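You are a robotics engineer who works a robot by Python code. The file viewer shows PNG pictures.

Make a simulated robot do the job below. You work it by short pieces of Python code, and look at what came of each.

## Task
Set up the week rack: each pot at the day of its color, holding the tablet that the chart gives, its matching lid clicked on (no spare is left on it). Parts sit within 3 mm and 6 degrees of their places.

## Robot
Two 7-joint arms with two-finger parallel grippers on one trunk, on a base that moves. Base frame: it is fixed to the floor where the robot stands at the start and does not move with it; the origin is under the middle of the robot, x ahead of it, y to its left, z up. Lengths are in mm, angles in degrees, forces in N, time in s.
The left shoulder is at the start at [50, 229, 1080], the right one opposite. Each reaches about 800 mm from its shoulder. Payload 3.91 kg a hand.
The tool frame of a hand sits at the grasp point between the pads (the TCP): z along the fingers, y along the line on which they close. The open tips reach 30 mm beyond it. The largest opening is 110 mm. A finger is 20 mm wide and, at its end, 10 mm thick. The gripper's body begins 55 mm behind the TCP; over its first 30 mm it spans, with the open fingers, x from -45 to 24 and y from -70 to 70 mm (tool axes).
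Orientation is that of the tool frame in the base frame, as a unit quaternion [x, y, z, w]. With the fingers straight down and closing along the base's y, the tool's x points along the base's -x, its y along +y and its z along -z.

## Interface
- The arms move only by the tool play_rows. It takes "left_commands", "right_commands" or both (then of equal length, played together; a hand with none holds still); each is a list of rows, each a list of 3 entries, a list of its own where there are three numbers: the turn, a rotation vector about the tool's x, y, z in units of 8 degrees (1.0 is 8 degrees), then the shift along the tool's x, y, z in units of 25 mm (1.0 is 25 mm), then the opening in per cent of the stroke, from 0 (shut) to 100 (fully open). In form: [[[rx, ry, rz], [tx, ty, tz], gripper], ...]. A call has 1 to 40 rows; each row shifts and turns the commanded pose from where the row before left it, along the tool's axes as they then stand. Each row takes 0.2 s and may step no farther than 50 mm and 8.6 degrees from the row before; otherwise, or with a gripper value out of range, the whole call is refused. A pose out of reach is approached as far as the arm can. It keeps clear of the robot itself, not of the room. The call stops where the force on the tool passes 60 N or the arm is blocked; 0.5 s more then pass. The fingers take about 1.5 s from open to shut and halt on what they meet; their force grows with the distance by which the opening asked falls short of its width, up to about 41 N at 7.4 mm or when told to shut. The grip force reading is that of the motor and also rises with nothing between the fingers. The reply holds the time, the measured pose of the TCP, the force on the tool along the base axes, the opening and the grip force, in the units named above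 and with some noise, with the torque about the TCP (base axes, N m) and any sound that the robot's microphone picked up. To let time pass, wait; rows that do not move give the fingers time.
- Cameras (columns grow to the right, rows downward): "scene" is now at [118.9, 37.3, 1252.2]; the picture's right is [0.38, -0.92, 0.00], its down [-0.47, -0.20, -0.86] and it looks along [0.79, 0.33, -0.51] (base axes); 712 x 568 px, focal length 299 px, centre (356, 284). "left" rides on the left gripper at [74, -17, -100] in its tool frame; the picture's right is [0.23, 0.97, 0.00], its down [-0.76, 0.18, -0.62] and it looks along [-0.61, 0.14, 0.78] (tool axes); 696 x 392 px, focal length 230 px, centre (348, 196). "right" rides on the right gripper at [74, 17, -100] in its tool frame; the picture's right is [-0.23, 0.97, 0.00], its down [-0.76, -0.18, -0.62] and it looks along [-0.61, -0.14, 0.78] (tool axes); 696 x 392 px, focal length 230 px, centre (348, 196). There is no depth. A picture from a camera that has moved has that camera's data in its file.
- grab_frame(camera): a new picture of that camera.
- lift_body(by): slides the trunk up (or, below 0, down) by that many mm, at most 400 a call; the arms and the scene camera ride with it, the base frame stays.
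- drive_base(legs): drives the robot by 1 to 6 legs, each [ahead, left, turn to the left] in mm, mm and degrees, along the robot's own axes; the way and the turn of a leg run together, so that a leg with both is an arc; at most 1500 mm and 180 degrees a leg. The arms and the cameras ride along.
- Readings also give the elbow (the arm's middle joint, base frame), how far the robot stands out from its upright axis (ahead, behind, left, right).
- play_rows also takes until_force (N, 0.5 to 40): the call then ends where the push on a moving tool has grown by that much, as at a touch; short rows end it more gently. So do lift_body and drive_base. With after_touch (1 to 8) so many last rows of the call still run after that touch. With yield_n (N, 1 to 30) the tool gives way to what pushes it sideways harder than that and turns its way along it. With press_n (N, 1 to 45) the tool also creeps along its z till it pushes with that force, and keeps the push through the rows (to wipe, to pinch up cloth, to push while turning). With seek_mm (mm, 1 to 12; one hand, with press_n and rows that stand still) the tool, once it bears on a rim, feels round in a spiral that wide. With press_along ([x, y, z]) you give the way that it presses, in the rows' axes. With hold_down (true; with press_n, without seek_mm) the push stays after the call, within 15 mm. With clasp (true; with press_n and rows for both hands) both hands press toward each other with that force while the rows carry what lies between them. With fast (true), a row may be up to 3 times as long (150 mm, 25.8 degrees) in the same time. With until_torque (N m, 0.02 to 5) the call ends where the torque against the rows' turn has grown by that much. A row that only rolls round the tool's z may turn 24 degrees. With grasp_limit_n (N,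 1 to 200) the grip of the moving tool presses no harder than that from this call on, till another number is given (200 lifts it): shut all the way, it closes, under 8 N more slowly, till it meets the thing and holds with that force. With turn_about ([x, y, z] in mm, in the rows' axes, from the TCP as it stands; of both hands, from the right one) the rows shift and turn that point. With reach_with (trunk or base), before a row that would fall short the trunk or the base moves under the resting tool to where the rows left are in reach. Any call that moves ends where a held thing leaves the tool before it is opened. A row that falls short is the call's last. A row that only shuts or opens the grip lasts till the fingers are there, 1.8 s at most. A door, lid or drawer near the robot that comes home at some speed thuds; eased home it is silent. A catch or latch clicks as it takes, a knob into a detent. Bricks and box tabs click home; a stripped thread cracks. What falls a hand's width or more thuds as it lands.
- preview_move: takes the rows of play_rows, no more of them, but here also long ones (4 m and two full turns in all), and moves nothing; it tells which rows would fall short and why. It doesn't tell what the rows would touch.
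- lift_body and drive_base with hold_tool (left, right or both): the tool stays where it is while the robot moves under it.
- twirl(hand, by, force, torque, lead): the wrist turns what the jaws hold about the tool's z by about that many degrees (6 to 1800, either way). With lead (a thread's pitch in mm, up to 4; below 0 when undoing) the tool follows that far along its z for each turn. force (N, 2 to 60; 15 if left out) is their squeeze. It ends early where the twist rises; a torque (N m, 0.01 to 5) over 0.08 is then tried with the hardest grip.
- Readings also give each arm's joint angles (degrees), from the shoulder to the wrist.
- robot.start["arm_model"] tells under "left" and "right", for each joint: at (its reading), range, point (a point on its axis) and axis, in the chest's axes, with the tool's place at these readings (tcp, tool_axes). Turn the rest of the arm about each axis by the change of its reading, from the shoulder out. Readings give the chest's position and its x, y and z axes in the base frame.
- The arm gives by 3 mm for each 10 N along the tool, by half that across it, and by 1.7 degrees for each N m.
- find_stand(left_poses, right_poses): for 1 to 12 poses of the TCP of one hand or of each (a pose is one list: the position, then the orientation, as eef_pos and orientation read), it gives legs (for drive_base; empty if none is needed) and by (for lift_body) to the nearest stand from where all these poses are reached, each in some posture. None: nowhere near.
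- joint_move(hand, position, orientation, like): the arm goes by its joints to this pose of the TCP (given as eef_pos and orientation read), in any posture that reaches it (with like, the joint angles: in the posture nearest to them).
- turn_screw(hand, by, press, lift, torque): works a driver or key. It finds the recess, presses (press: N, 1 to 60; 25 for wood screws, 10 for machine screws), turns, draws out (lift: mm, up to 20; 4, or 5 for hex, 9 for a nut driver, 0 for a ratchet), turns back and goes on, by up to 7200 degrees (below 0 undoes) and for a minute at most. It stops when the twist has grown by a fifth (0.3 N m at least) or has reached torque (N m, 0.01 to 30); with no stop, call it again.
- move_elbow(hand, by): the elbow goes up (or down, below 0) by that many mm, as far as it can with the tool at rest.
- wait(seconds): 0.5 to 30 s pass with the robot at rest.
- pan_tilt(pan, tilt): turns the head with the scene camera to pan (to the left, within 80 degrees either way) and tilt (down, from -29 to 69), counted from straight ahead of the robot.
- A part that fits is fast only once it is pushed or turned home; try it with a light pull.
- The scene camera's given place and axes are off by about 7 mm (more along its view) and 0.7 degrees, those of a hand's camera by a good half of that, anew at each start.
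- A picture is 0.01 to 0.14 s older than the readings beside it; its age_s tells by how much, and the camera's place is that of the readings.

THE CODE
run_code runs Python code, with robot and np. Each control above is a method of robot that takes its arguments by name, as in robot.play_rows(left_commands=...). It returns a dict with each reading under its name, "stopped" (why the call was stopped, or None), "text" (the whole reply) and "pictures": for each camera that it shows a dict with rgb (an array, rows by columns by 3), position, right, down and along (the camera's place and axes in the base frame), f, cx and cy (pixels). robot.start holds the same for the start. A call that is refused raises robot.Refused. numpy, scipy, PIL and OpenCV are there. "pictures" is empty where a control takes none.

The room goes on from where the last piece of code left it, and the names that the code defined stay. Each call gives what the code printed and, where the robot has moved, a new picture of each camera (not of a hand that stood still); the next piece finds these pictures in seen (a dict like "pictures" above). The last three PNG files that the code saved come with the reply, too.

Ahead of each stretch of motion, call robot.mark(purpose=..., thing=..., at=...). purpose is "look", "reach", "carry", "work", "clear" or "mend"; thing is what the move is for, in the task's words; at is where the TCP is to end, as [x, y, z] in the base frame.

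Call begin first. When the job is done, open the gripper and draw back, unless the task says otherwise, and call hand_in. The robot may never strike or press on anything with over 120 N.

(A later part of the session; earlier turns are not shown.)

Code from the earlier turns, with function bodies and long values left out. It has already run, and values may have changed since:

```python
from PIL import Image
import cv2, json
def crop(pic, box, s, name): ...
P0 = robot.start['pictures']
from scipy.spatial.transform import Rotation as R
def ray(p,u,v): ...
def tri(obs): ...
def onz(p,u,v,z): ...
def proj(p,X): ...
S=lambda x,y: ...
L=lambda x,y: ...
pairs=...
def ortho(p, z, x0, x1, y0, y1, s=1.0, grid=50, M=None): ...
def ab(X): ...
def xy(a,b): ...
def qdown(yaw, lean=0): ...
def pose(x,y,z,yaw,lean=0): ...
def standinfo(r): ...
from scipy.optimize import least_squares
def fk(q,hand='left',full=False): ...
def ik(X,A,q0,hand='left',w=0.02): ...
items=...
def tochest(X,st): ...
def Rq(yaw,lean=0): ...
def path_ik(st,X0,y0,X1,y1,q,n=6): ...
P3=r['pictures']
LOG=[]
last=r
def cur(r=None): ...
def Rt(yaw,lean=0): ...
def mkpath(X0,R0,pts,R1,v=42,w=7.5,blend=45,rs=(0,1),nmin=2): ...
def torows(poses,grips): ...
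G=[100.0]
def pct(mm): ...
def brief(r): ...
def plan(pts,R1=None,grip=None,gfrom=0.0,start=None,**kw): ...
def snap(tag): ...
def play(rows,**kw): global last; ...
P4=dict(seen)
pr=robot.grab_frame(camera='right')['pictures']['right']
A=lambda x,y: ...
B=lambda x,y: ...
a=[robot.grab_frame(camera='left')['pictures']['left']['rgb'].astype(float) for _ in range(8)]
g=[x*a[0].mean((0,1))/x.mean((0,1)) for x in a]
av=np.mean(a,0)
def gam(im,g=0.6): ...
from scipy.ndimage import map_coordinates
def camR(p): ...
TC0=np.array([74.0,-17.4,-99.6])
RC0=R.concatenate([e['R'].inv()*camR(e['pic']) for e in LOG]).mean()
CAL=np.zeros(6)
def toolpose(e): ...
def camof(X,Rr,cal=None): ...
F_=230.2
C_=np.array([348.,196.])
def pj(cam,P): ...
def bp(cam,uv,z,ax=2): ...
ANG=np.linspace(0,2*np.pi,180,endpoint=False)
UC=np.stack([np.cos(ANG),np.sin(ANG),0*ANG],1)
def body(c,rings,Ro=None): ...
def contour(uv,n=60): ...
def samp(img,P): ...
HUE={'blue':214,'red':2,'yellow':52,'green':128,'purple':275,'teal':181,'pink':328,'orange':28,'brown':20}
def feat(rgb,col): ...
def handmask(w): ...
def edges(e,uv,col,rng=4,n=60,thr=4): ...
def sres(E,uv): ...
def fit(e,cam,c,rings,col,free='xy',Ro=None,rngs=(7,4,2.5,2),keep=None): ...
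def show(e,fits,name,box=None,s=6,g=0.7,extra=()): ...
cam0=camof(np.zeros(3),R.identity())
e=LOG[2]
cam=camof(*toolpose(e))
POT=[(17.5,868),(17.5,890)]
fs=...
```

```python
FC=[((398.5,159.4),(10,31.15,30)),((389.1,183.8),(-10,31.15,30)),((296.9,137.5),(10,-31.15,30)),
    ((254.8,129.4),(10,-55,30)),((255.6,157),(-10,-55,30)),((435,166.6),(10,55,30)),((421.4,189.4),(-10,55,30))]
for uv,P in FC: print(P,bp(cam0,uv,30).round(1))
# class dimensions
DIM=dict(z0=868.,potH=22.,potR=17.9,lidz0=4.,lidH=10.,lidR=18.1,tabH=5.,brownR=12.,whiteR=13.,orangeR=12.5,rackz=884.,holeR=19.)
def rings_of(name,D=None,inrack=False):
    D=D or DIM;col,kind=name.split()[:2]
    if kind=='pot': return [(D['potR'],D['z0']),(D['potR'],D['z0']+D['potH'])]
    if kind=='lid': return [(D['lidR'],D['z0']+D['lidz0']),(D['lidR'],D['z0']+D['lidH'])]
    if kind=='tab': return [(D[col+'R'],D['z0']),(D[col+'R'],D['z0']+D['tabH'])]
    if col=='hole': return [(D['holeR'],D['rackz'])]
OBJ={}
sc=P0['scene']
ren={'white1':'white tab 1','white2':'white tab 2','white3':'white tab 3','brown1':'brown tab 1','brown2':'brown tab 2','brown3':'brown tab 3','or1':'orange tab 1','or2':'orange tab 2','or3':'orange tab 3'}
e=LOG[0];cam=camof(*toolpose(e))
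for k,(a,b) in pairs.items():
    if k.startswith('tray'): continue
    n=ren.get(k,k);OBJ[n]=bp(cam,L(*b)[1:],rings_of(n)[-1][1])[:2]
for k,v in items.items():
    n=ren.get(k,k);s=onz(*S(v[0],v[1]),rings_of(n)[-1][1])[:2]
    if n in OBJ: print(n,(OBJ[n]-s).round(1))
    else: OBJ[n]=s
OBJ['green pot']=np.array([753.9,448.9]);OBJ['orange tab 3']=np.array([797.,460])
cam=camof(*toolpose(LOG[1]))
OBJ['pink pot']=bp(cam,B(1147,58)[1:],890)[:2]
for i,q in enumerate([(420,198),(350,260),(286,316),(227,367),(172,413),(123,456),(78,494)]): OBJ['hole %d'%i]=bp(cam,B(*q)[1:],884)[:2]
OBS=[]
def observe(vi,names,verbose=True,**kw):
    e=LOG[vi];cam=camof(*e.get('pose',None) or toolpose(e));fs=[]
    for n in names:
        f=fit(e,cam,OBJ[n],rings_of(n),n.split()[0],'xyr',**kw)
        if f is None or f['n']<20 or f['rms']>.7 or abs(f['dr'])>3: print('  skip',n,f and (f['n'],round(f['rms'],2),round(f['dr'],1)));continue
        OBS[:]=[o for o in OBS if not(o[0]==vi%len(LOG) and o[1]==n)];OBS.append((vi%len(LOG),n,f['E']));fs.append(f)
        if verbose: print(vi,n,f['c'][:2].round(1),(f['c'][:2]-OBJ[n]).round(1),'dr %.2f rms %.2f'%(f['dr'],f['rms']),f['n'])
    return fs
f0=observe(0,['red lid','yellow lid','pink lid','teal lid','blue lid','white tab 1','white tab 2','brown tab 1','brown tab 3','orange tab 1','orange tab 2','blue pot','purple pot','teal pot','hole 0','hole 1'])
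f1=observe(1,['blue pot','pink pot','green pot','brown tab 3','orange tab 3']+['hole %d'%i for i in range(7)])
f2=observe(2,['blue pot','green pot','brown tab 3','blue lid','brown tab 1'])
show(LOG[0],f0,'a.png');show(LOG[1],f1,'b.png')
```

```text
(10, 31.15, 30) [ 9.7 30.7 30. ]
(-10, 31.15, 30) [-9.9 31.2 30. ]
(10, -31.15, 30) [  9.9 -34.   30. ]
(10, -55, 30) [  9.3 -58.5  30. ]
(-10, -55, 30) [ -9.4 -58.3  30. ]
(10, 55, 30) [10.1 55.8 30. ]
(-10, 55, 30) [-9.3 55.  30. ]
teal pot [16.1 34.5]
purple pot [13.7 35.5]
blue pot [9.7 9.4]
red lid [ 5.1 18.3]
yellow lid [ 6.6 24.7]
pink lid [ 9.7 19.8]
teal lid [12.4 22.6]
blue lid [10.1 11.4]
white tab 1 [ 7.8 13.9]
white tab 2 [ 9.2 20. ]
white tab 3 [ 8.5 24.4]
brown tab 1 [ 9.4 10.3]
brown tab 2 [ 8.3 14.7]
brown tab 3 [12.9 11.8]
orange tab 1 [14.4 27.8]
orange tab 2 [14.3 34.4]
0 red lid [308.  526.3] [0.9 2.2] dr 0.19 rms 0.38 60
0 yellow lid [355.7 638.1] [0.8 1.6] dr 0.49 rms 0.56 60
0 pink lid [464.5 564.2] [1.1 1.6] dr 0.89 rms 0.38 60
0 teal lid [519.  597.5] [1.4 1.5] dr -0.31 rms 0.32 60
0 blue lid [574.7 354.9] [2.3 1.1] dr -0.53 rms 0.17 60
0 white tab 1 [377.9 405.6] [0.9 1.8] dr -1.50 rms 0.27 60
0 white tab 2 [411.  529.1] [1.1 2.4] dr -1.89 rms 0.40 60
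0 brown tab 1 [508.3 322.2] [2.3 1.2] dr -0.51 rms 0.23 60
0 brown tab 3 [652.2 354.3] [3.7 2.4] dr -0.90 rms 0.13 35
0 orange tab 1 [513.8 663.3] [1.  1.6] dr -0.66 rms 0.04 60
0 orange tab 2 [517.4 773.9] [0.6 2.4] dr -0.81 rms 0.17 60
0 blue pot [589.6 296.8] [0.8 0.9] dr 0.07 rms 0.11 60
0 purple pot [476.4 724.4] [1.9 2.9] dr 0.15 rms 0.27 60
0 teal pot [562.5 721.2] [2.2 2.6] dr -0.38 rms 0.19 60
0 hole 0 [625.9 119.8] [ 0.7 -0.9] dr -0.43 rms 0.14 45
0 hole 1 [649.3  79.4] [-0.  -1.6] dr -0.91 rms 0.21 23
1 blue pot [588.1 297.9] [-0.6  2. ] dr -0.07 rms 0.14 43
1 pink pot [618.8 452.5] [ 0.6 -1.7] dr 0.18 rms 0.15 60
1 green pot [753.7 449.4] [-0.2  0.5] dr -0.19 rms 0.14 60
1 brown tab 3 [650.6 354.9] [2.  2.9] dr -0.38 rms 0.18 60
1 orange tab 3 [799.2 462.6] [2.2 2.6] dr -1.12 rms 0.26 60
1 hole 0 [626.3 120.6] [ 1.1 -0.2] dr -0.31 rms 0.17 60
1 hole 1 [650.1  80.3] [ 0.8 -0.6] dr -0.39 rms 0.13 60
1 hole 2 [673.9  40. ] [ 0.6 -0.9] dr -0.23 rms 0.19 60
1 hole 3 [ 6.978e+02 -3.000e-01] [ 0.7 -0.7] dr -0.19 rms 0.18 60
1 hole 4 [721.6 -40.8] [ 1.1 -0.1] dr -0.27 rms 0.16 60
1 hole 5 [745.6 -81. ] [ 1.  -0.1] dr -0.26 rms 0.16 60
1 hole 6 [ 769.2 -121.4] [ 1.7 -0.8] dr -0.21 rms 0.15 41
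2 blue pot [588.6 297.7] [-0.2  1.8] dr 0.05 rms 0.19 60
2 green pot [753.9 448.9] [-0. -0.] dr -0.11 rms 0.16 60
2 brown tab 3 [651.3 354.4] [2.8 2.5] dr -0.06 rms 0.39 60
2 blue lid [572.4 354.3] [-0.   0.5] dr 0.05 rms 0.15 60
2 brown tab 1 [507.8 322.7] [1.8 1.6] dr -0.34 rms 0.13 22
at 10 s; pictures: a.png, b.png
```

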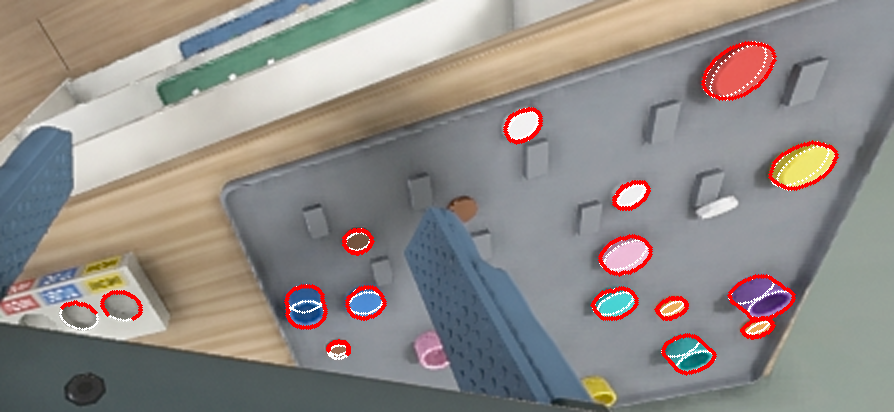

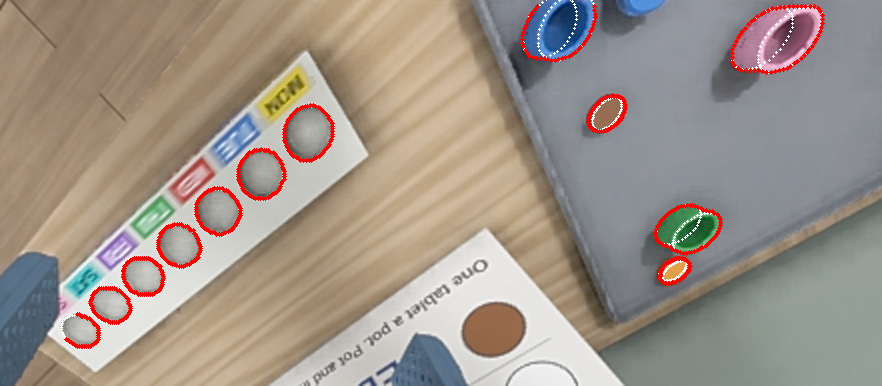

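```python
from scipy.sparse import lil_matrix
DIM0=dict(DIM)
EXTRA=[]  # functions (cal,D)->residual array
def bundle(verbose=True,sp=0.45,sr=0.09,dprior=None):
    global CAL
    vs=sorted({o[0] for o in OBS});ns=sorted({o[1] for o in OBS});dk=list(DIM)
    base={v:toolpose(LOG[v]) for v in vs}
    iv={v:6+len(dk)+6*i for i,v in enumerate(vs)};io={n:6+len(dk)+6*len(vs)+2*i for i,n in enumerate(ns)}
    x0=np.r_[CAL,[DIM[k] for k in dk],np.concatenate([LOG[v].get('d',np.zeros(6)) for v in vs]),np.concatenate([OBJ[n] for n in ns])]
    def pose_(x,v):
        d=x[iv[v]:iv[v]+6];return base[v][0]+d[:3],R.from_rotvec(np.radians(d[3:]))*base[v][1]
    def head(x):
        D=dict(zip(dk,x[6:6+len(dk)]));c0=camof(np.zeros(3),R.identity(),x[:6])
        out=[x[:3]/3.5,x[3:6]/0.35,np.array([(D[k]-DIM0[k])/(10 if k in('z0','rackz') else 3) for k in dk])]
        out+=[(pj(c0,[p for _,p in FC])-np.array([u for u,_ in FC])).ravel()/1.0]
        out+=[np.atleast_1d(g(x[:6],D)) for g in EXTRA]
        return np.concatenate(out),D
    def f(x):
        h,D=head(x);cams={v:camof(*pose_(x,v),x[:6]) for v in vs};out=[h]
        for v in vs: out.append(x[iv[v]:iv[v]+6]/np.r_[[sp]*3,[sr]*3])
        for v,n,E in OBS:
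            r=sres(E,pj(cams[v],body(x[io[n]:io[n]+2],rings_of(n,D))))
            r=np.sign(r)*0.4*np.sqrt(np.log1p((r/0.4)**2));out.append(r/0.7)
        return np.concatenate(out)
    nh=len(head(x0)[0]);M=lil_matrix((len(f(x0)),len(x0)));M[:nh,:6+len(dk)]=1;k=nh
    for v in vs: M[k:k+6,iv[v]:iv[v]+6]=1;k+=6
    for v,n,E in OBS:
        M[k:k+len(E),:6+len(dk)]=1;M[k:k+len(E),iv[v]:iv[v]+6]=1;M[k:k+len(E),io[n]:io[n]+2]=1;k+=len(E)
    from scipy.optimize._numdiff import approx_derivative,group_columns
    M=M.tocsr();gr=group_columns(M)
    jac=lambda x:approx_derivative(f,x,method='2-point',abs_step=1e-3,sparsity=(M,gr)).toarray()
    x=x0.copy()
    for it in range(12):
        J=jac(x);r=f(x);H=J.T@J;dx=np.linalg.solve(H+1e-6*np.eye(len(x)),-J.T@r);x+=dx
        if np.abs(dx).max()<0.02: break
    sd=np.sqrt(np.diag(np.linalg.inv(H+1e-6*np.eye(len(x)))))
    CAL=x[:6].copy();DIM.update(dict(zip(dk,x[6:6+len(dk)])))
    for v in vs: LOG[v]['pose']=pose_(x,v);LOG[v]['d']=x[iv[v]:iv[v]+6].copy()
    for n in ns: OBJ[n]=x[io[n]:io[n]+2].copy()
    if verbose:
        print('CAL',CAL.round(2),'sd',sd[:6].round(2),'it',it);print({k:(round(float(DIM[k]),2),round(float(s),2)) for k,s in zip(dk,sd[6:])})
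        print('pose d',[LOG[v]['d'].round(2).tolist() for v in vs[-3:]])
bundle()
for n in OBJ: print(n,OBJ[n].round(1),ab(OBJ[n]).round())
c0=camof(np.zeros(3),R.identity())
for uv,P in FC: print(P,bp(c0,uv,30).round(1))
```

```text
CAL [-2.16  2.36  3.93  0.08  0.01  0.19] sd [0.48 0.43 0.62 0.11 0.12 0.12] it 11
{'z0': (865.08, 0.89), 'potH': (21.89, 0.26), 'potR': (17.8, 0.08), 'lidz0': (4.79, 0.66), 'lidH': (12.44, 0.72), 'lidR': (17.77, 0.1), 'tabH': (3.65, 0.44), 'brownR': (14.03, 2.95), 'whiteR': (11.72, 0.18), 'orangeR': (12.05, 0.19), 'rackz': (879.53, 1.16), 'holeR': (18.73, 0.08)}
pose d [[0.13, 0.05, 0.01, 0.0, -0.02, 0.02], [-0.04, -0.21, -0.09, -0.05, 0.02, 0.01], [-0.06, 0.18, 0.11, 0.06, -0.07, 0.0]]
red lid [311.1 524.8] [542. 280.]
yellow lid [358.6 635.2] [641. 349.]
pink lid [466.2 561.9] [693. 229.]
teal lid [520.4 594.3] [756. 228.]
blue lid [575.  353.8] [675.  -5.]
white tab 1 [380.7 406.9] [538. 143.]
white tab 2 [414.1 529.9] [632. 230.]
white tab 3 [403.5 607.5] [664. 301.]
brown tab 1 [-4626.7 -3354.8] [-5701.  -393.]
brown tab 2 [454.2 397.8] [596.  97.]
brown tab 3 [-9639.5 -5681.6] [-11186.    290.]
orange tab 1 [516.9 663.1] [790. 288.]
orange tab 2 [520.8 773.2] [851. 380.]
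blue pot [591.2 297.4] [659. -61.]
purple pot [479.4 723. ] [790. 359.]
teal pot [565.  719.5] [860. 311.]
yellow pot [629.5 639.8] [873. 209.]
red pot [594.3 544.3] [792. 147.]
pink pot [622.1 451. ] [767.  53.]
green pot [756.3 447.4] [878. -21.]
green lid [530.6 460.5] [694. 109.]
purple lid [680.1 590.3] [890. 140.]
orange tab 3 [802.1 460.7] [924. -34.]
hole 0 [628.9 120.7] [ 597. -231.]
hole 1 [652.6  80.4] [ 596. -278.]
hole 2 [676.3  40. ] [ 595. -324.]
hole 3 [ 7.002e+02 -5.000e-01] [ 593. -371.]
hole 4 [723.8 -41.1] [ 592. -418.]
hole 5 [747.8 -81.5] [ 591. -465.]
hole 6 [ 771.3 -122. ] [ 589. -512.]
(10, 31.15, 30) [ 9.4 31.1 30. ]
(-10, 31.15, 30) [-9.6 31.6 30. ]
(10, -31.15, 30) [  9.7 -31.5  30. ]
(10, -55, 30) [  9.3 -55.2  30. ]
(-10, -55, 30) [ -8.9 -55.2  30. ]
(10, 55, 30) [ 9.7 55.5 30. ]
(-10, 55, 30) [-9.  54.7 30. ]
at 10 s; pictures: none, as the robot has not moved
```

```python
def bundle(verbose=True,sp=0.45,sr=0.09,views=None):
    global CAL
    from scipy.optimize._numdiff import approx_derivative,group_columns
    OB=[o for o in OBS if views is None or o[0] in views]
    vs=sorted({o[0] for o in OB});ns=sorted({o[1] for o in OB});dk=list(DIM)
    base={v:toolpose(LOG[v]) for v in vs}
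    iv={v:6+len(dk)+6*i for i,v in enumerate(vs)};io={n:6+len(dk)+6*len(vs)+2*i for i,n in enumerate(ns)}
    x0=np.r_[CAL,[DIM[k] for k in dk],np.concatenate([LOG[v].get('d',np.zeros(6)) for v in vs]),np.concatenate([OBJ[n] for n in ns])]
    def pose_(x,v):
        d=x[iv[v]:iv[v]+6];return base[v][0]+d[:3],R.from_rotvec(np.radians(d[3:]))*base[v][1]
    def head(x):
        D=dict(zip(dk,x[6:6+len(dk)]));c0=camof(np.zeros(3),R.identity(),x[:6])
        out=[x[:3]/3.5,x[3:6]/0.35,np.array([(D[k]-DIM0[k])/(10 if k in('z0','rackz') else 3) for k in dk])]
        out+=[(pj(c0,[p for _,p in FC])-np.array([u for u,_ in FC])).ravel()/1.0]
        out+=[np.atleast_1d(g(x[:6],D)) for g in EXTRA]
        return np.concatenate(out),D
    def f(x):
        h,D=head(x);cams={v:camof(*pose_(x,v),x[:6]) for v in vs};out=[h]
        for v in vs: out.append(x[iv[v]:iv[v]+6]/np.r_[[sp]*3,[sr]*3])
        for v,n,E in OB: out.append(sres(E,pj(cams[v],body(x[io[n]:io[n]+2],rings_of(n,D))))/0.7)
        return np.concatenate(out)
    nh=len(head(x0)[0]);M=lil_matrix((len(f(x0)),len(x0)));M[:nh,:6+len(dk)]=1;k=nh
    for v in vs: M[k:k+6,iv[v]:iv[v]+6]=1;k+=6
    k0=k
    for v,n,E in OB:
        M[k:k+len(E),:6+len(dk)]=1;M[k:k+len(E),iv[v]:iv[v]+6]=1;M[k:k+len(E),io[n]:io[n]+2]=1;k+=len(E)
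    M=M.tocsr();gr=group_columns(M);x=x0.copy()
    for it in range(12):
        J=approx_derivative(f,x,method='2-point',abs_step=1e-3,sparsity=(M,gr));r=f(x);w=np.ones(len(r))
        w[k0:]=1/(1+(r[k0:]*0.7/max(0.45,3/2**it))**2)
        H=(J.T@J.multiply(w[:,None])).toarray()+1e-6*np.eye(len(x));dx=np.linalg.solve(H,-J.T@(w*r));x+=dx
        if it>2 and np.abs(dx).max()<0.02: break
    sd=np.sqrt(np.diag(np.linalg.inv(H)))
    CAL=x[:6].copy();DIM.update(dict(zip(dk,x[6:6+len(dk)])))
    for v in vs: LOG[v]['pose']=pose_(x,v);LOG[v]['d']=x[iv[v]:iv[v]+6].copy()
    for n in ns: OBJ[n]=x[io[n]:io[n]+2].copy()
    if verbose:
        print('CAL',CAL.round(2),'sd',sd[:6].round(2),'it',it);print({k:(round(float(DIM[k]),2),round(float(s),2)) for k,s in zip(dk,sd[6:])})
        print('pose d',[LOG[v]['d'].round(2).tolist() for v in vs[-3:]])
OBJ['brown tab 1']=np.array([511.,322.]);OBJ['brown tab 3']=np.array([654.,354.]);DIM['brownR']=11.8
bundle()
for n in ['blue pot','brown tab 1','brown tab 3','hole 1']: print(n,OBJ[n].round(1))
```

```text
CAL [-2.11  2.29  3.95  0.07 -0.01  0.17] sd [0.47 0.41 0.62 0.1  0.11 0.12] it 9
{'z0': (865.36, 0.85), 'potH': (21.6, 0.23), 'potR': (17.85, 0.07), 'lidz0': (4.48, 0.54), 'lidH': (12.07, 0.59), 'lidR': (17.78, 0.09), 'tabH': (3.68, 0.3), 'brownR': (11.97, 0.09), 'whiteR': (11.7, 0.14), 'orangeR': (12.02, 0.16), 'rackz': (879.43, 1.09), 'holeR': (18.74, 0.08)}
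pose d [[0.14, -0.0, -0.06, -0.05, -0.0, 0.02], [-0.01, -0.21, -0.07, -0.06, 0.01, 0.01], [-0.14, 0.21, 0.14, 0.07, -0.07, -0.04]]
blue pot [591.1 297.4]
brown tab 1 [510.5 322.8]
brown tab 3 [653.9 353.9]
hole 1 [652.9  80.3]
at 10 s; pictures: none, as the robot has not moved
```

```python
def snap(tag,n=4):
    ps=[robot.grab_frame(camera='left')['pictures']['left'] for _ in range(n)]
    p=dict(ps[-1],rgb=np.mean([q['rgb'] for q in ps],0).astype(np.float32))
    X,Rr=cur();LOG.append(dict(tag=tag,pic=p,X=X,R=Rr,w=last['left_grip_width']));return LOG[-1]
def est(): 
    e=LOG[-1];return e.get('pose') or toolpose(e)
def still(g,n=1): return [[[0,0,0],[0,0,0],float(g)] for _ in range(n)]
OBJ['blue lid']=OBJ['blue lid']
g=np.r_[OBJ['blue pot'],DIM['z0']+DIM['potH']-9+30]
rows,poses=plan([g+[0,0,25],g],Rt(-58),grip=pct(50),start=est(),v=22,blend=20)
rows+=still(pct(50))+still(0)
robot.mark(purpose='reach',thing='blue pot',at=g.round().tolist())
play(rows,grasp_limit_n=20)
e=snap('grip blue pot');print(toolpose(e)[0].round(1),g.round(1))
crop(dict(rgb=gam(e['pic']['rgb'],.7)),(260,90,440,250),7,'a.png')
```

```text
t 12.5 pos [591.1 297.4 906.7] yaw -57.6 zax [ 0.001 -0.007 -1.   ] F [-0.4, 0.0, 0.1] T [-0.02, 0.0, 0.0] w 34.6 gf 17.6 q [91.4, 105.8, -105.7, 136.0, 79.6, -80.1, -4.7] stopped None
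   left_mean force [0.01, -0.03, -0.08]
   right_mean force [0.06, 0.03, 0.05]
   left joints allow a turn about the tool's z of [160.0, -170.0]
[591.4 297.6 907.1] [591.1 297.4 908. ]
at 13 s; pictures: scene, left, a.png
```

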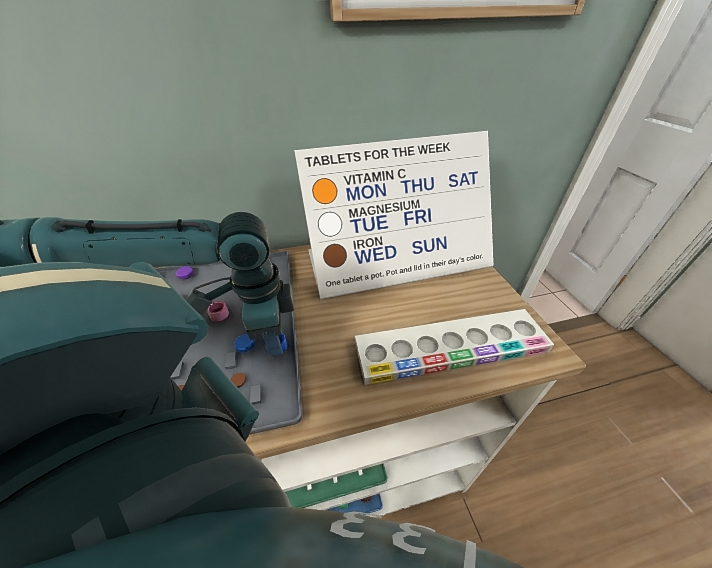

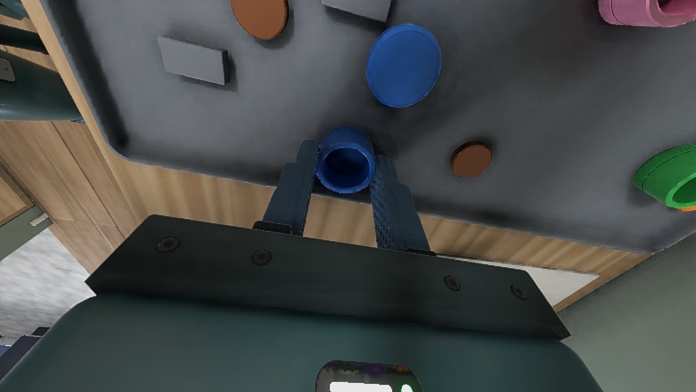

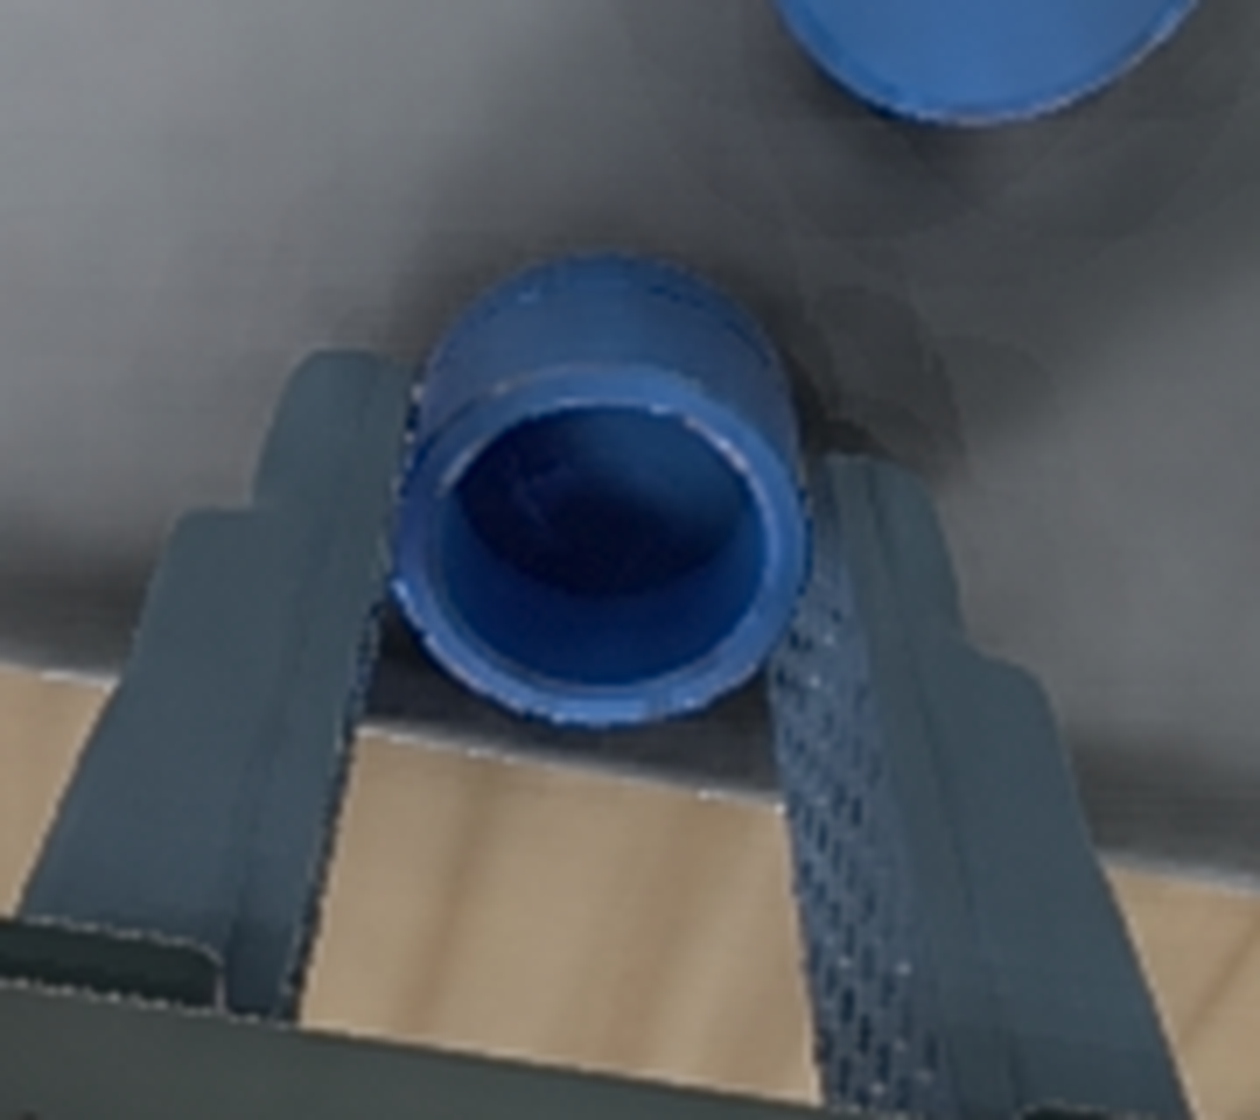

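```python
fs=observe(-1,['blue lid','brown tab 3','brown tab 1'])
bundle()
FLIP=R.from_quat([0,1,0,0])
def inhand(e,name,ctool,rings,free='xy',Ro=None,**kw):
    # fit in the tool frame; ctool = centre of the part's underside; rings measured upward from it
    return fit(e,camof(np.zeros(3),R.identity()),ctool,rings,name.split()[0],free,Ro=Ro or FLIP,**kw)
e=LOG[-1];X,Rr=e['pose']
ct=Rr.inv().apply(np.r_[OBJ['blue pot'],DIM['z0']]-X);print('expected',ct.round(2))
PR=[(DIM['potR'],0),(DIM['potR'],DIM['potH'])]
f=inhand(e,'blue pot',ct,PR);print(f['c'].round(2),f['rms'],f['n'])
f2=inhand(e,'blue pot',ct,PR,'xyz');print(f2['c'].round(2),f2['rms'],f2['n'])
show(e,[f],'a.png',s=8)
HELD=f['c']
Rp=Rt(-59.5)
hov=np.r_[OBJ['hole 1'],DIM['rackz']+28]-Rp.apply(HELD)
rows,poses=plan([X+[0,0,60],hov+[0,0,18],hov],Rp,start=(X,Rr),rs=(0.15,0.9),blend=45)
G[0]=0
robot.mark(purpose='carry',thing='blue pot',at=(hov-[0,0,36]).round().tolist())
play(rows);e=snap('hover hole 1')
fs=observe(-1,['hole 0','hole 2','hole 3'])
show(e,fs,'b.png',(250,0,470,250),5)
```

```text
-1 blue lid [574.4 353.5] [-0.5 -0.3] dr -0.15 rms 0.27 60
-1 brown tab 3 [654.1 353.8] [ 0.2 -0. ] dr -0.66 rms 0.43 60
-1 brown tab 1 [510.6 322.1] [ 0.2 -0.6] dr -0.27 rms 0.35 32
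CAL [-2.07  2.48  3.91  0.14 -0.02  0.19] sd [0.45 0.4  0.61 0.09 0.1  0.12] it 7
{'z0': (865.2, 0.75), 'potH': (21.5, 0.22), 'potR': (17.87, 0.07), 'lidz0': (3.94, 0.48), 'lidH': (11.35, 0.53), 'lidR': (17.81, 0.09), 'tabH': (3.34, 0.28), 'brownR': (11.96, 0.07), 'whiteR': (11.79, 0.14), 'orangeR': (12.1, 0.15), 'rackz': (879.45, 1.03), 'holeR': (18.74, 0.08)}
pose d [[0.02, -0.21, -0.04, -0.05, -0.01, 0.02], [-0.18, 0.05, 0.04, 0.06, -0.08, -0.04], [0.08, 0.16, 0.15, 0.01, 0.01, -0.03]]
expected [-0.05 -0.54 42.02]
[ 0.53 -0.11 42.02] 0.17121128088044088 39
[ 0.36 -0.06 42.35] 0.08859443415277156 39
t 15.0 pos [653.7  79.7 948.8] yaw -59.7 zax [ 0.     0.004 -1.   ] F [0.0, -0.6, 0.8] T [0.0, 0.01, 0.02] w 34.6 gf 17.3 q [93.6, 56.1, -98.6, 120.5, 88.9, -84.5, 26.6] stopped None
   left joints allow a turn about the tool's z of [190.0, -140.0]
-1 hole 0 [629.5 120.3] [ 0.4 -0.1] dr 0.07 rms 0.19 60
-1 hole 2 [676.2  40.1] [-0.4  0.5] dr 1.14 rms 0.17 25
-1 hole 3 [700.6  -1.2] [ 0.1 -0.3] dr 0.06 rms 0.15 31
at 15 s; pictures: scene, left, a.png, b.png
```

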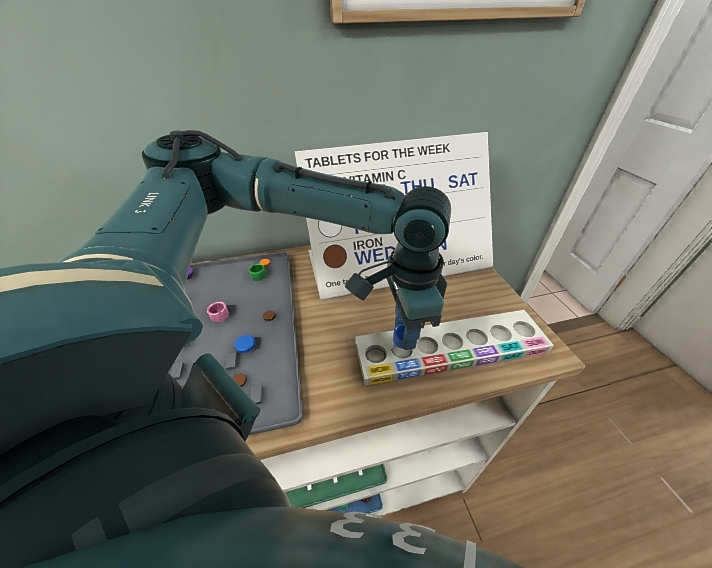

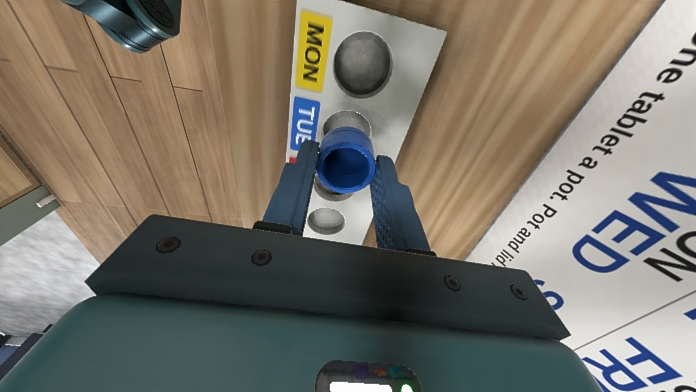

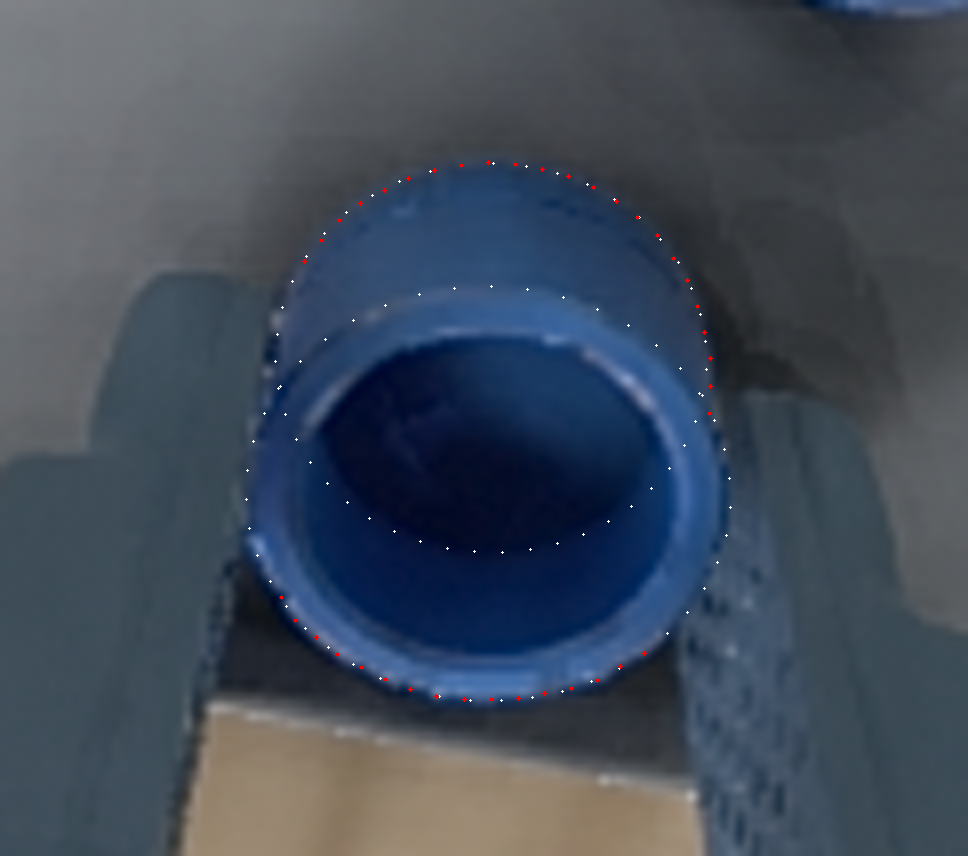

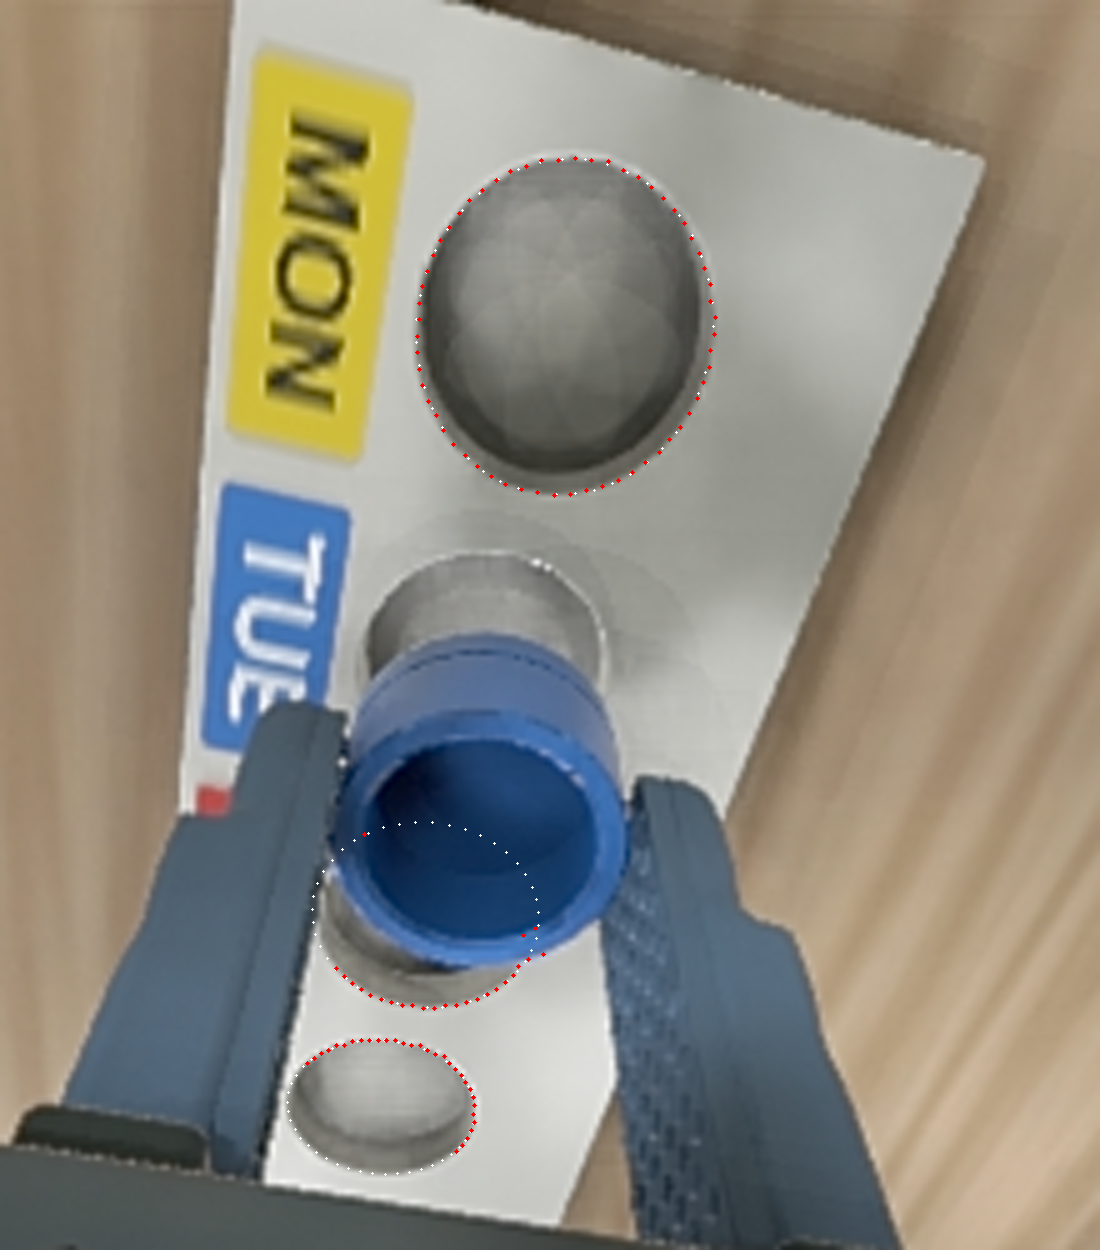

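```python
import inspect
def bundle(verbose=True,sp=0.45,sr=0.09,views=None):
    global CAL
    from scipy.optimize._numdiff import approx_derivative,group_columns
    OB=[o for o in OBS if views is None or o[0] in views]
    vs=sorted({o[0] for o in OB});HN=['hole %d'%i for i in range(7)];ns=sorted({o[1] for o in OB}|set(HN));dk=list(DIM)
    base={v:toolpose(LOG[v]) for v in vs}
    iv={v:6+len(dk)+6*i for i,v in enumerate(vs)};io={n:6+len(dk)+6*len(vs)+2*i for i,n in enumerate(ns)}
    x0=np.r_[CAL,[DIM[k] for k in dk],np.concatenate([LOG[v].get('d',np.zeros(6)) for v in vs]),np.concatenate([OBJ[n] for n in ns])]
    ih=np.array([[io[n],io[n]+1] for n in HN])
    def pose_(x,v):
        d=x[iv[v]:iv[v]+6];return base[v][0]+d[:3],R.from_rotvec(np.radians(d[3:]))*base[v][1]
    def head(x):
        D=dict(zip(dk,x[6:6+len(dk)]));c0=camof(np.zeros(3),R.identity(),x[:6])
        out=[np.diff(x[ih],2,axis=0).ravel()/0.02,x[:3]/3.5,x[3:6]/0.35,np.array([(D[k]-DIM0[k])/(10 if k in('z0','rackz') else 3) for k in dk])]
        out+=[(pj(c0,[p for _,p in FC])-np.array([u for u,_ in FC])).ravel()/1.0]
        out+=[np.atleast_1d(g(x[:6],D)) for g in EXTRA]
        return np.concatenate(out),D
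    def f(x):
        h,D=head(x);cams={v:camof(*pose_(x,v),x[:6]) for v in vs};out=[h]
        for v in vs: out.append(x[iv[v]:iv[v]+6]/np.r_[[sp]*3,[sr]*3])
        for v,n,E in OB: out.append(sres(E,pj(cams[v],body(x[io[n]:io[n]+2],rings_of(n,D))))/0.7)
        return np.concatenate(out)
    nh=len(head(x0)[0]);M=lil_matrix((len(f(x0)),len(x0)));M[10:nh,:6+len(dk)]=1;k=nh
    for j in ih.ravel(): M[:10,j]=1
    for v in vs: M[k:k+6,iv[v]:iv[v]+6]=1;k+=6
    k0=k
    for v,n,E in OB:
        M[k:k+len(E),:6+len(dk)]=1;M[k:k+len(E),iv[v]:iv[v]+6]=1;M[k:k+len(E),io[n]:io[n]+2]=1;k+=len(E)
    M=M.tocsr();gr=group_columns(M);x=x0.copy()
    for it in range(8):
        J=approx_derivative(f,x,method='2-point',abs_step=1e-3,sparsity=(M,gr));r=f(x);w=np.ones(len(r))
        w[k0:]=1/(1+(r[k0:]*0.7/max(0.45,3/2**it))**2)
        H=(J.T@J.multiply(w[:,None])).toarray()+1e-6*np.eye(len(x));dx=np.linalg.solve(H,-J.T@(w*r));x+=dx
        if it>2 and np.abs(dx).max()<0.05: break
    sd=np.sqrt(np.diag(np.linalg.inv(H)))
    CAL=x[:6].copy();DIM.update(dict(zip(dk,x[6:6+len(dk)])))
    for v in vs: LOG[v]['pose']=pose_(x,v);LOG[v]['d']=x[iv[v]:iv[v]+6].copy()
    for n in ns: OBJ[n]=x[io[n]:io[n]+2].copy()
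    if verbose:
        print('CAL',CAL.round(2),'sd',sd[:6].round(2),'it',it);print({k:round(float(DIM[k]),2) for k in dk})
        print('pose d',[LOG[v]['d'].round(2).tolist() for v in vs[-2:]])
def maskout(e,uv,grow=3):
    if 'mask' not in e: e['mask']=handmask(e['w'])
    m=np.zeros((392,696),np.uint8);cv2.fillConvexPoly(m,cv2.convexHull(np.round(uv-.5).astype(np.int32)),1)
    e['mask']=e['mask']|cv2.dilate(m,np.ones((2*grow+1,2*grow+1),np.uint8))
e=LOG[-1]
f=inhand(e,'blue pot',HELD,PR);print('held',f['c'].round(2),f['rms'],f['n'])
print('held xyz',inhand(e,'blue pot',HELD,PR,'xyz')['c'].round(2))
maskout(e,f['uv']);HELD=f['c']
def observe(vi,names,verbose=True,free='xy',nmin=14,**kw):
    e=LOG[vi];cam=camof(*e.get('pose',None) or toolpose(e));fs=[]
    for n in names:
        f=fit(e,cam,OBJ[n],rings_of(n),n.split()[0],free,**kw)
        if f is None or f['n']<nmin or f['rms']>.7 or abs(f['dr'])>3: print('  skip',n,f and (f['n'],round(f['rms'],2),round(f['dr'],1)));continue
        OBS[:]=[o for o in OBS if not(o[0]==vi%len(LOG) and o[1]==n)];OBS.append((vi%len(LOG),n,f['E']));fs.append(f)
        if verbose: print(vi,n,f['c'][:2].round(1),(f['c'][:2]-OBJ[n]).round(1),'dr %.2f rms %.2f'%(f['dr'],f['rms']),f['n'])
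    return fs
fs=observe(-1,['hole 0','hole 1','hole 2','hole 3'],rngs=(3,2))
bundle()
cam=camof(*e['pose'])
ex=[pj(cam,body(OBJ['hole %d'%i],[(DIM['holeR'],DIM['rackz']-8)]))[::3] for i in (0,3)]
show(e,fs,'b.png',(290,20,410,245),6,extra=ex)
X,Rr=e['pose'];print('pot bottom',(X+Rr.apply(HELD)).round(2),'hole',OBJ['hole 1'].round(2),np.linalg.norm(OBJ['hole 1']-OBJ['hole 0']))
```

```text
held [ 0.51 -0.2  42.02] 0.385904651305587 40
held xyz [-0.13 -0.07 43.28]
-1 hole 0 [629.4 120.3] [ 0.3 -0.1] dr 0.00 rms 0.24 60
-1 hole 1 [653.1  79.9] [ 0.3 -0.2] dr 0.00 rms 0.19 27
-1 hole 2 [677.1  39.1] [ 0.5 -0.5] dr 0.00 rms 0.11 19
-1 hole 3 [700.6  -1.1] [ 0.  -0.2] dr 0.00 rms 0.16 31
CAL [-2.02  2.39  3.86  0.13 -0.02  0.16] sd [0.43 0.38 0.6  0.09 0.09 0.11] it 6
{'z0': 865.21, 'potH': 21.51, 'potR': 17.88, 'lidz0': 3.94, 'lidH': 11.35, 'lidR': 17.82, 'tabH': 3.34, 'brownR': 11.96, 'whiteR': 11.79, 'orangeR': 12.1, 'rackz': 879.51, 'holeR': 18.79}
pose d [[0.12, 0.17, 0.14, 0.01, 0.01, -0.03], [-0.16, 0.12, -0.02, -0.0, 0.01, 0.03]]
pot bottom [652.56  80.09 906.83] hole [652.97  79.94] 46.94238046089227
at 15 s; pictures: b.png
```

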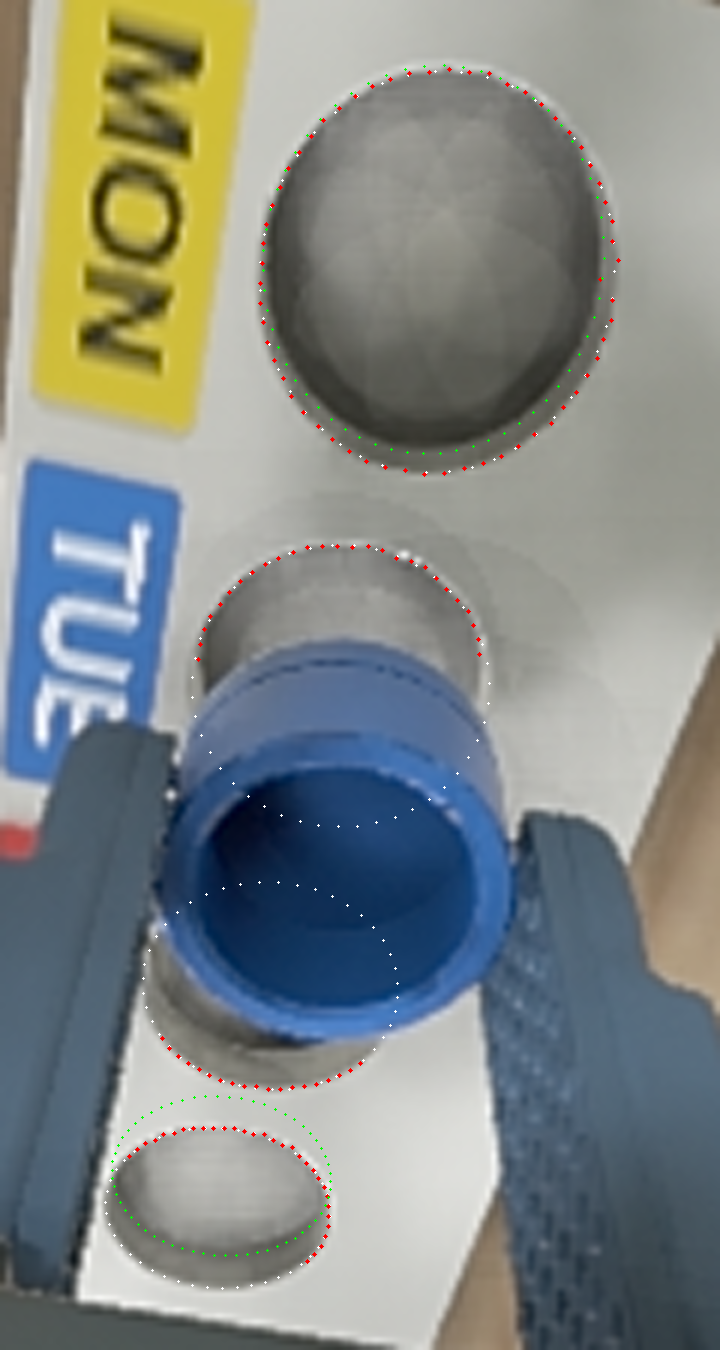

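```python
def descend(start,Xgoal_xy,zs,g,R1=None):
    # zs: list of TCP heights, one per row; xy (and turn) corrected over the first rows
    X0,R0=start;R1=R1 or R0;n=min(3,len(zs));poses=[(X0,R0)];rv=(R0.inv()*R1).as_rotvec()
    for i,z in enumerate(zs):
        t=min(1,(i+1)/n);poses.append((np.r_[X0[:2]+(np.array(Xgoal_xy)-X0[:2])*t,z],R0*R.from_rotvec(rv*t)))
    return torows(poses,[g]*len(zs))
def zsteps(z0,segs):
    out=[]
    for z1,st in segs:
        if z1>=z0: continue
        n=max(1,int(np.ceil((z0-z1)/st-1e-6)));out+=list(np.linspace(z0,z1,n+1)[1:]);z0=z1
    return out
HELD=np.array([0.3,-0.1,42.2])
off=Rr.apply(HELD);goal=OBJ['hole 1']-off[:2];h=-off[2]
zs=zsteps(X[2],[(882+h,5),(872+h,2.5),(866.5+h,1.2)])
rows=descend((X,Rr),goal,zs,0)
robot.mark(purpose='carry',thing='blue pot',at=[round(goal[0]),round(goal[1]),round(869+h)])
play(rows,until_force=4);e=snap('set blue pot');print('bottom z',toolpose(e)[0][2]-h, toolpose(e)[0][:2]-goal)
crop(dict(rgb=gam(e['pic']['rgb'],.8)),(260,60,440,250),6,'a.png')
```

```text
t 17.8 pos [654.1  79.4 914.4] yaw -59.7 zax [ 0.     0.004 -1.   ] F [0.2, -1.0, -0.4] T [-0.02, 0.02, 0.0] w 34.6 gf 17.9 q [90.9, 55.2, -102.1, 119.5, 84.8, -80.2, 26.9] stopped stopped in row 12 (left hand): the force on the tool changed by as much as was asked; the commanded pose now lies on the row's line, as far along as the tool got
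   left joints allow a turn about the tool's z of [200.0, -140.0]
   stopped in row 12 (left hand) the force on the tool changed by as much as was asked; the commanded pose now lies on the row's line, as far along as the tool got
bottom z 873.2562606227879 [-0.35115218 -0.66015823]
at 18 s; pictures: scene, left, a.png
```

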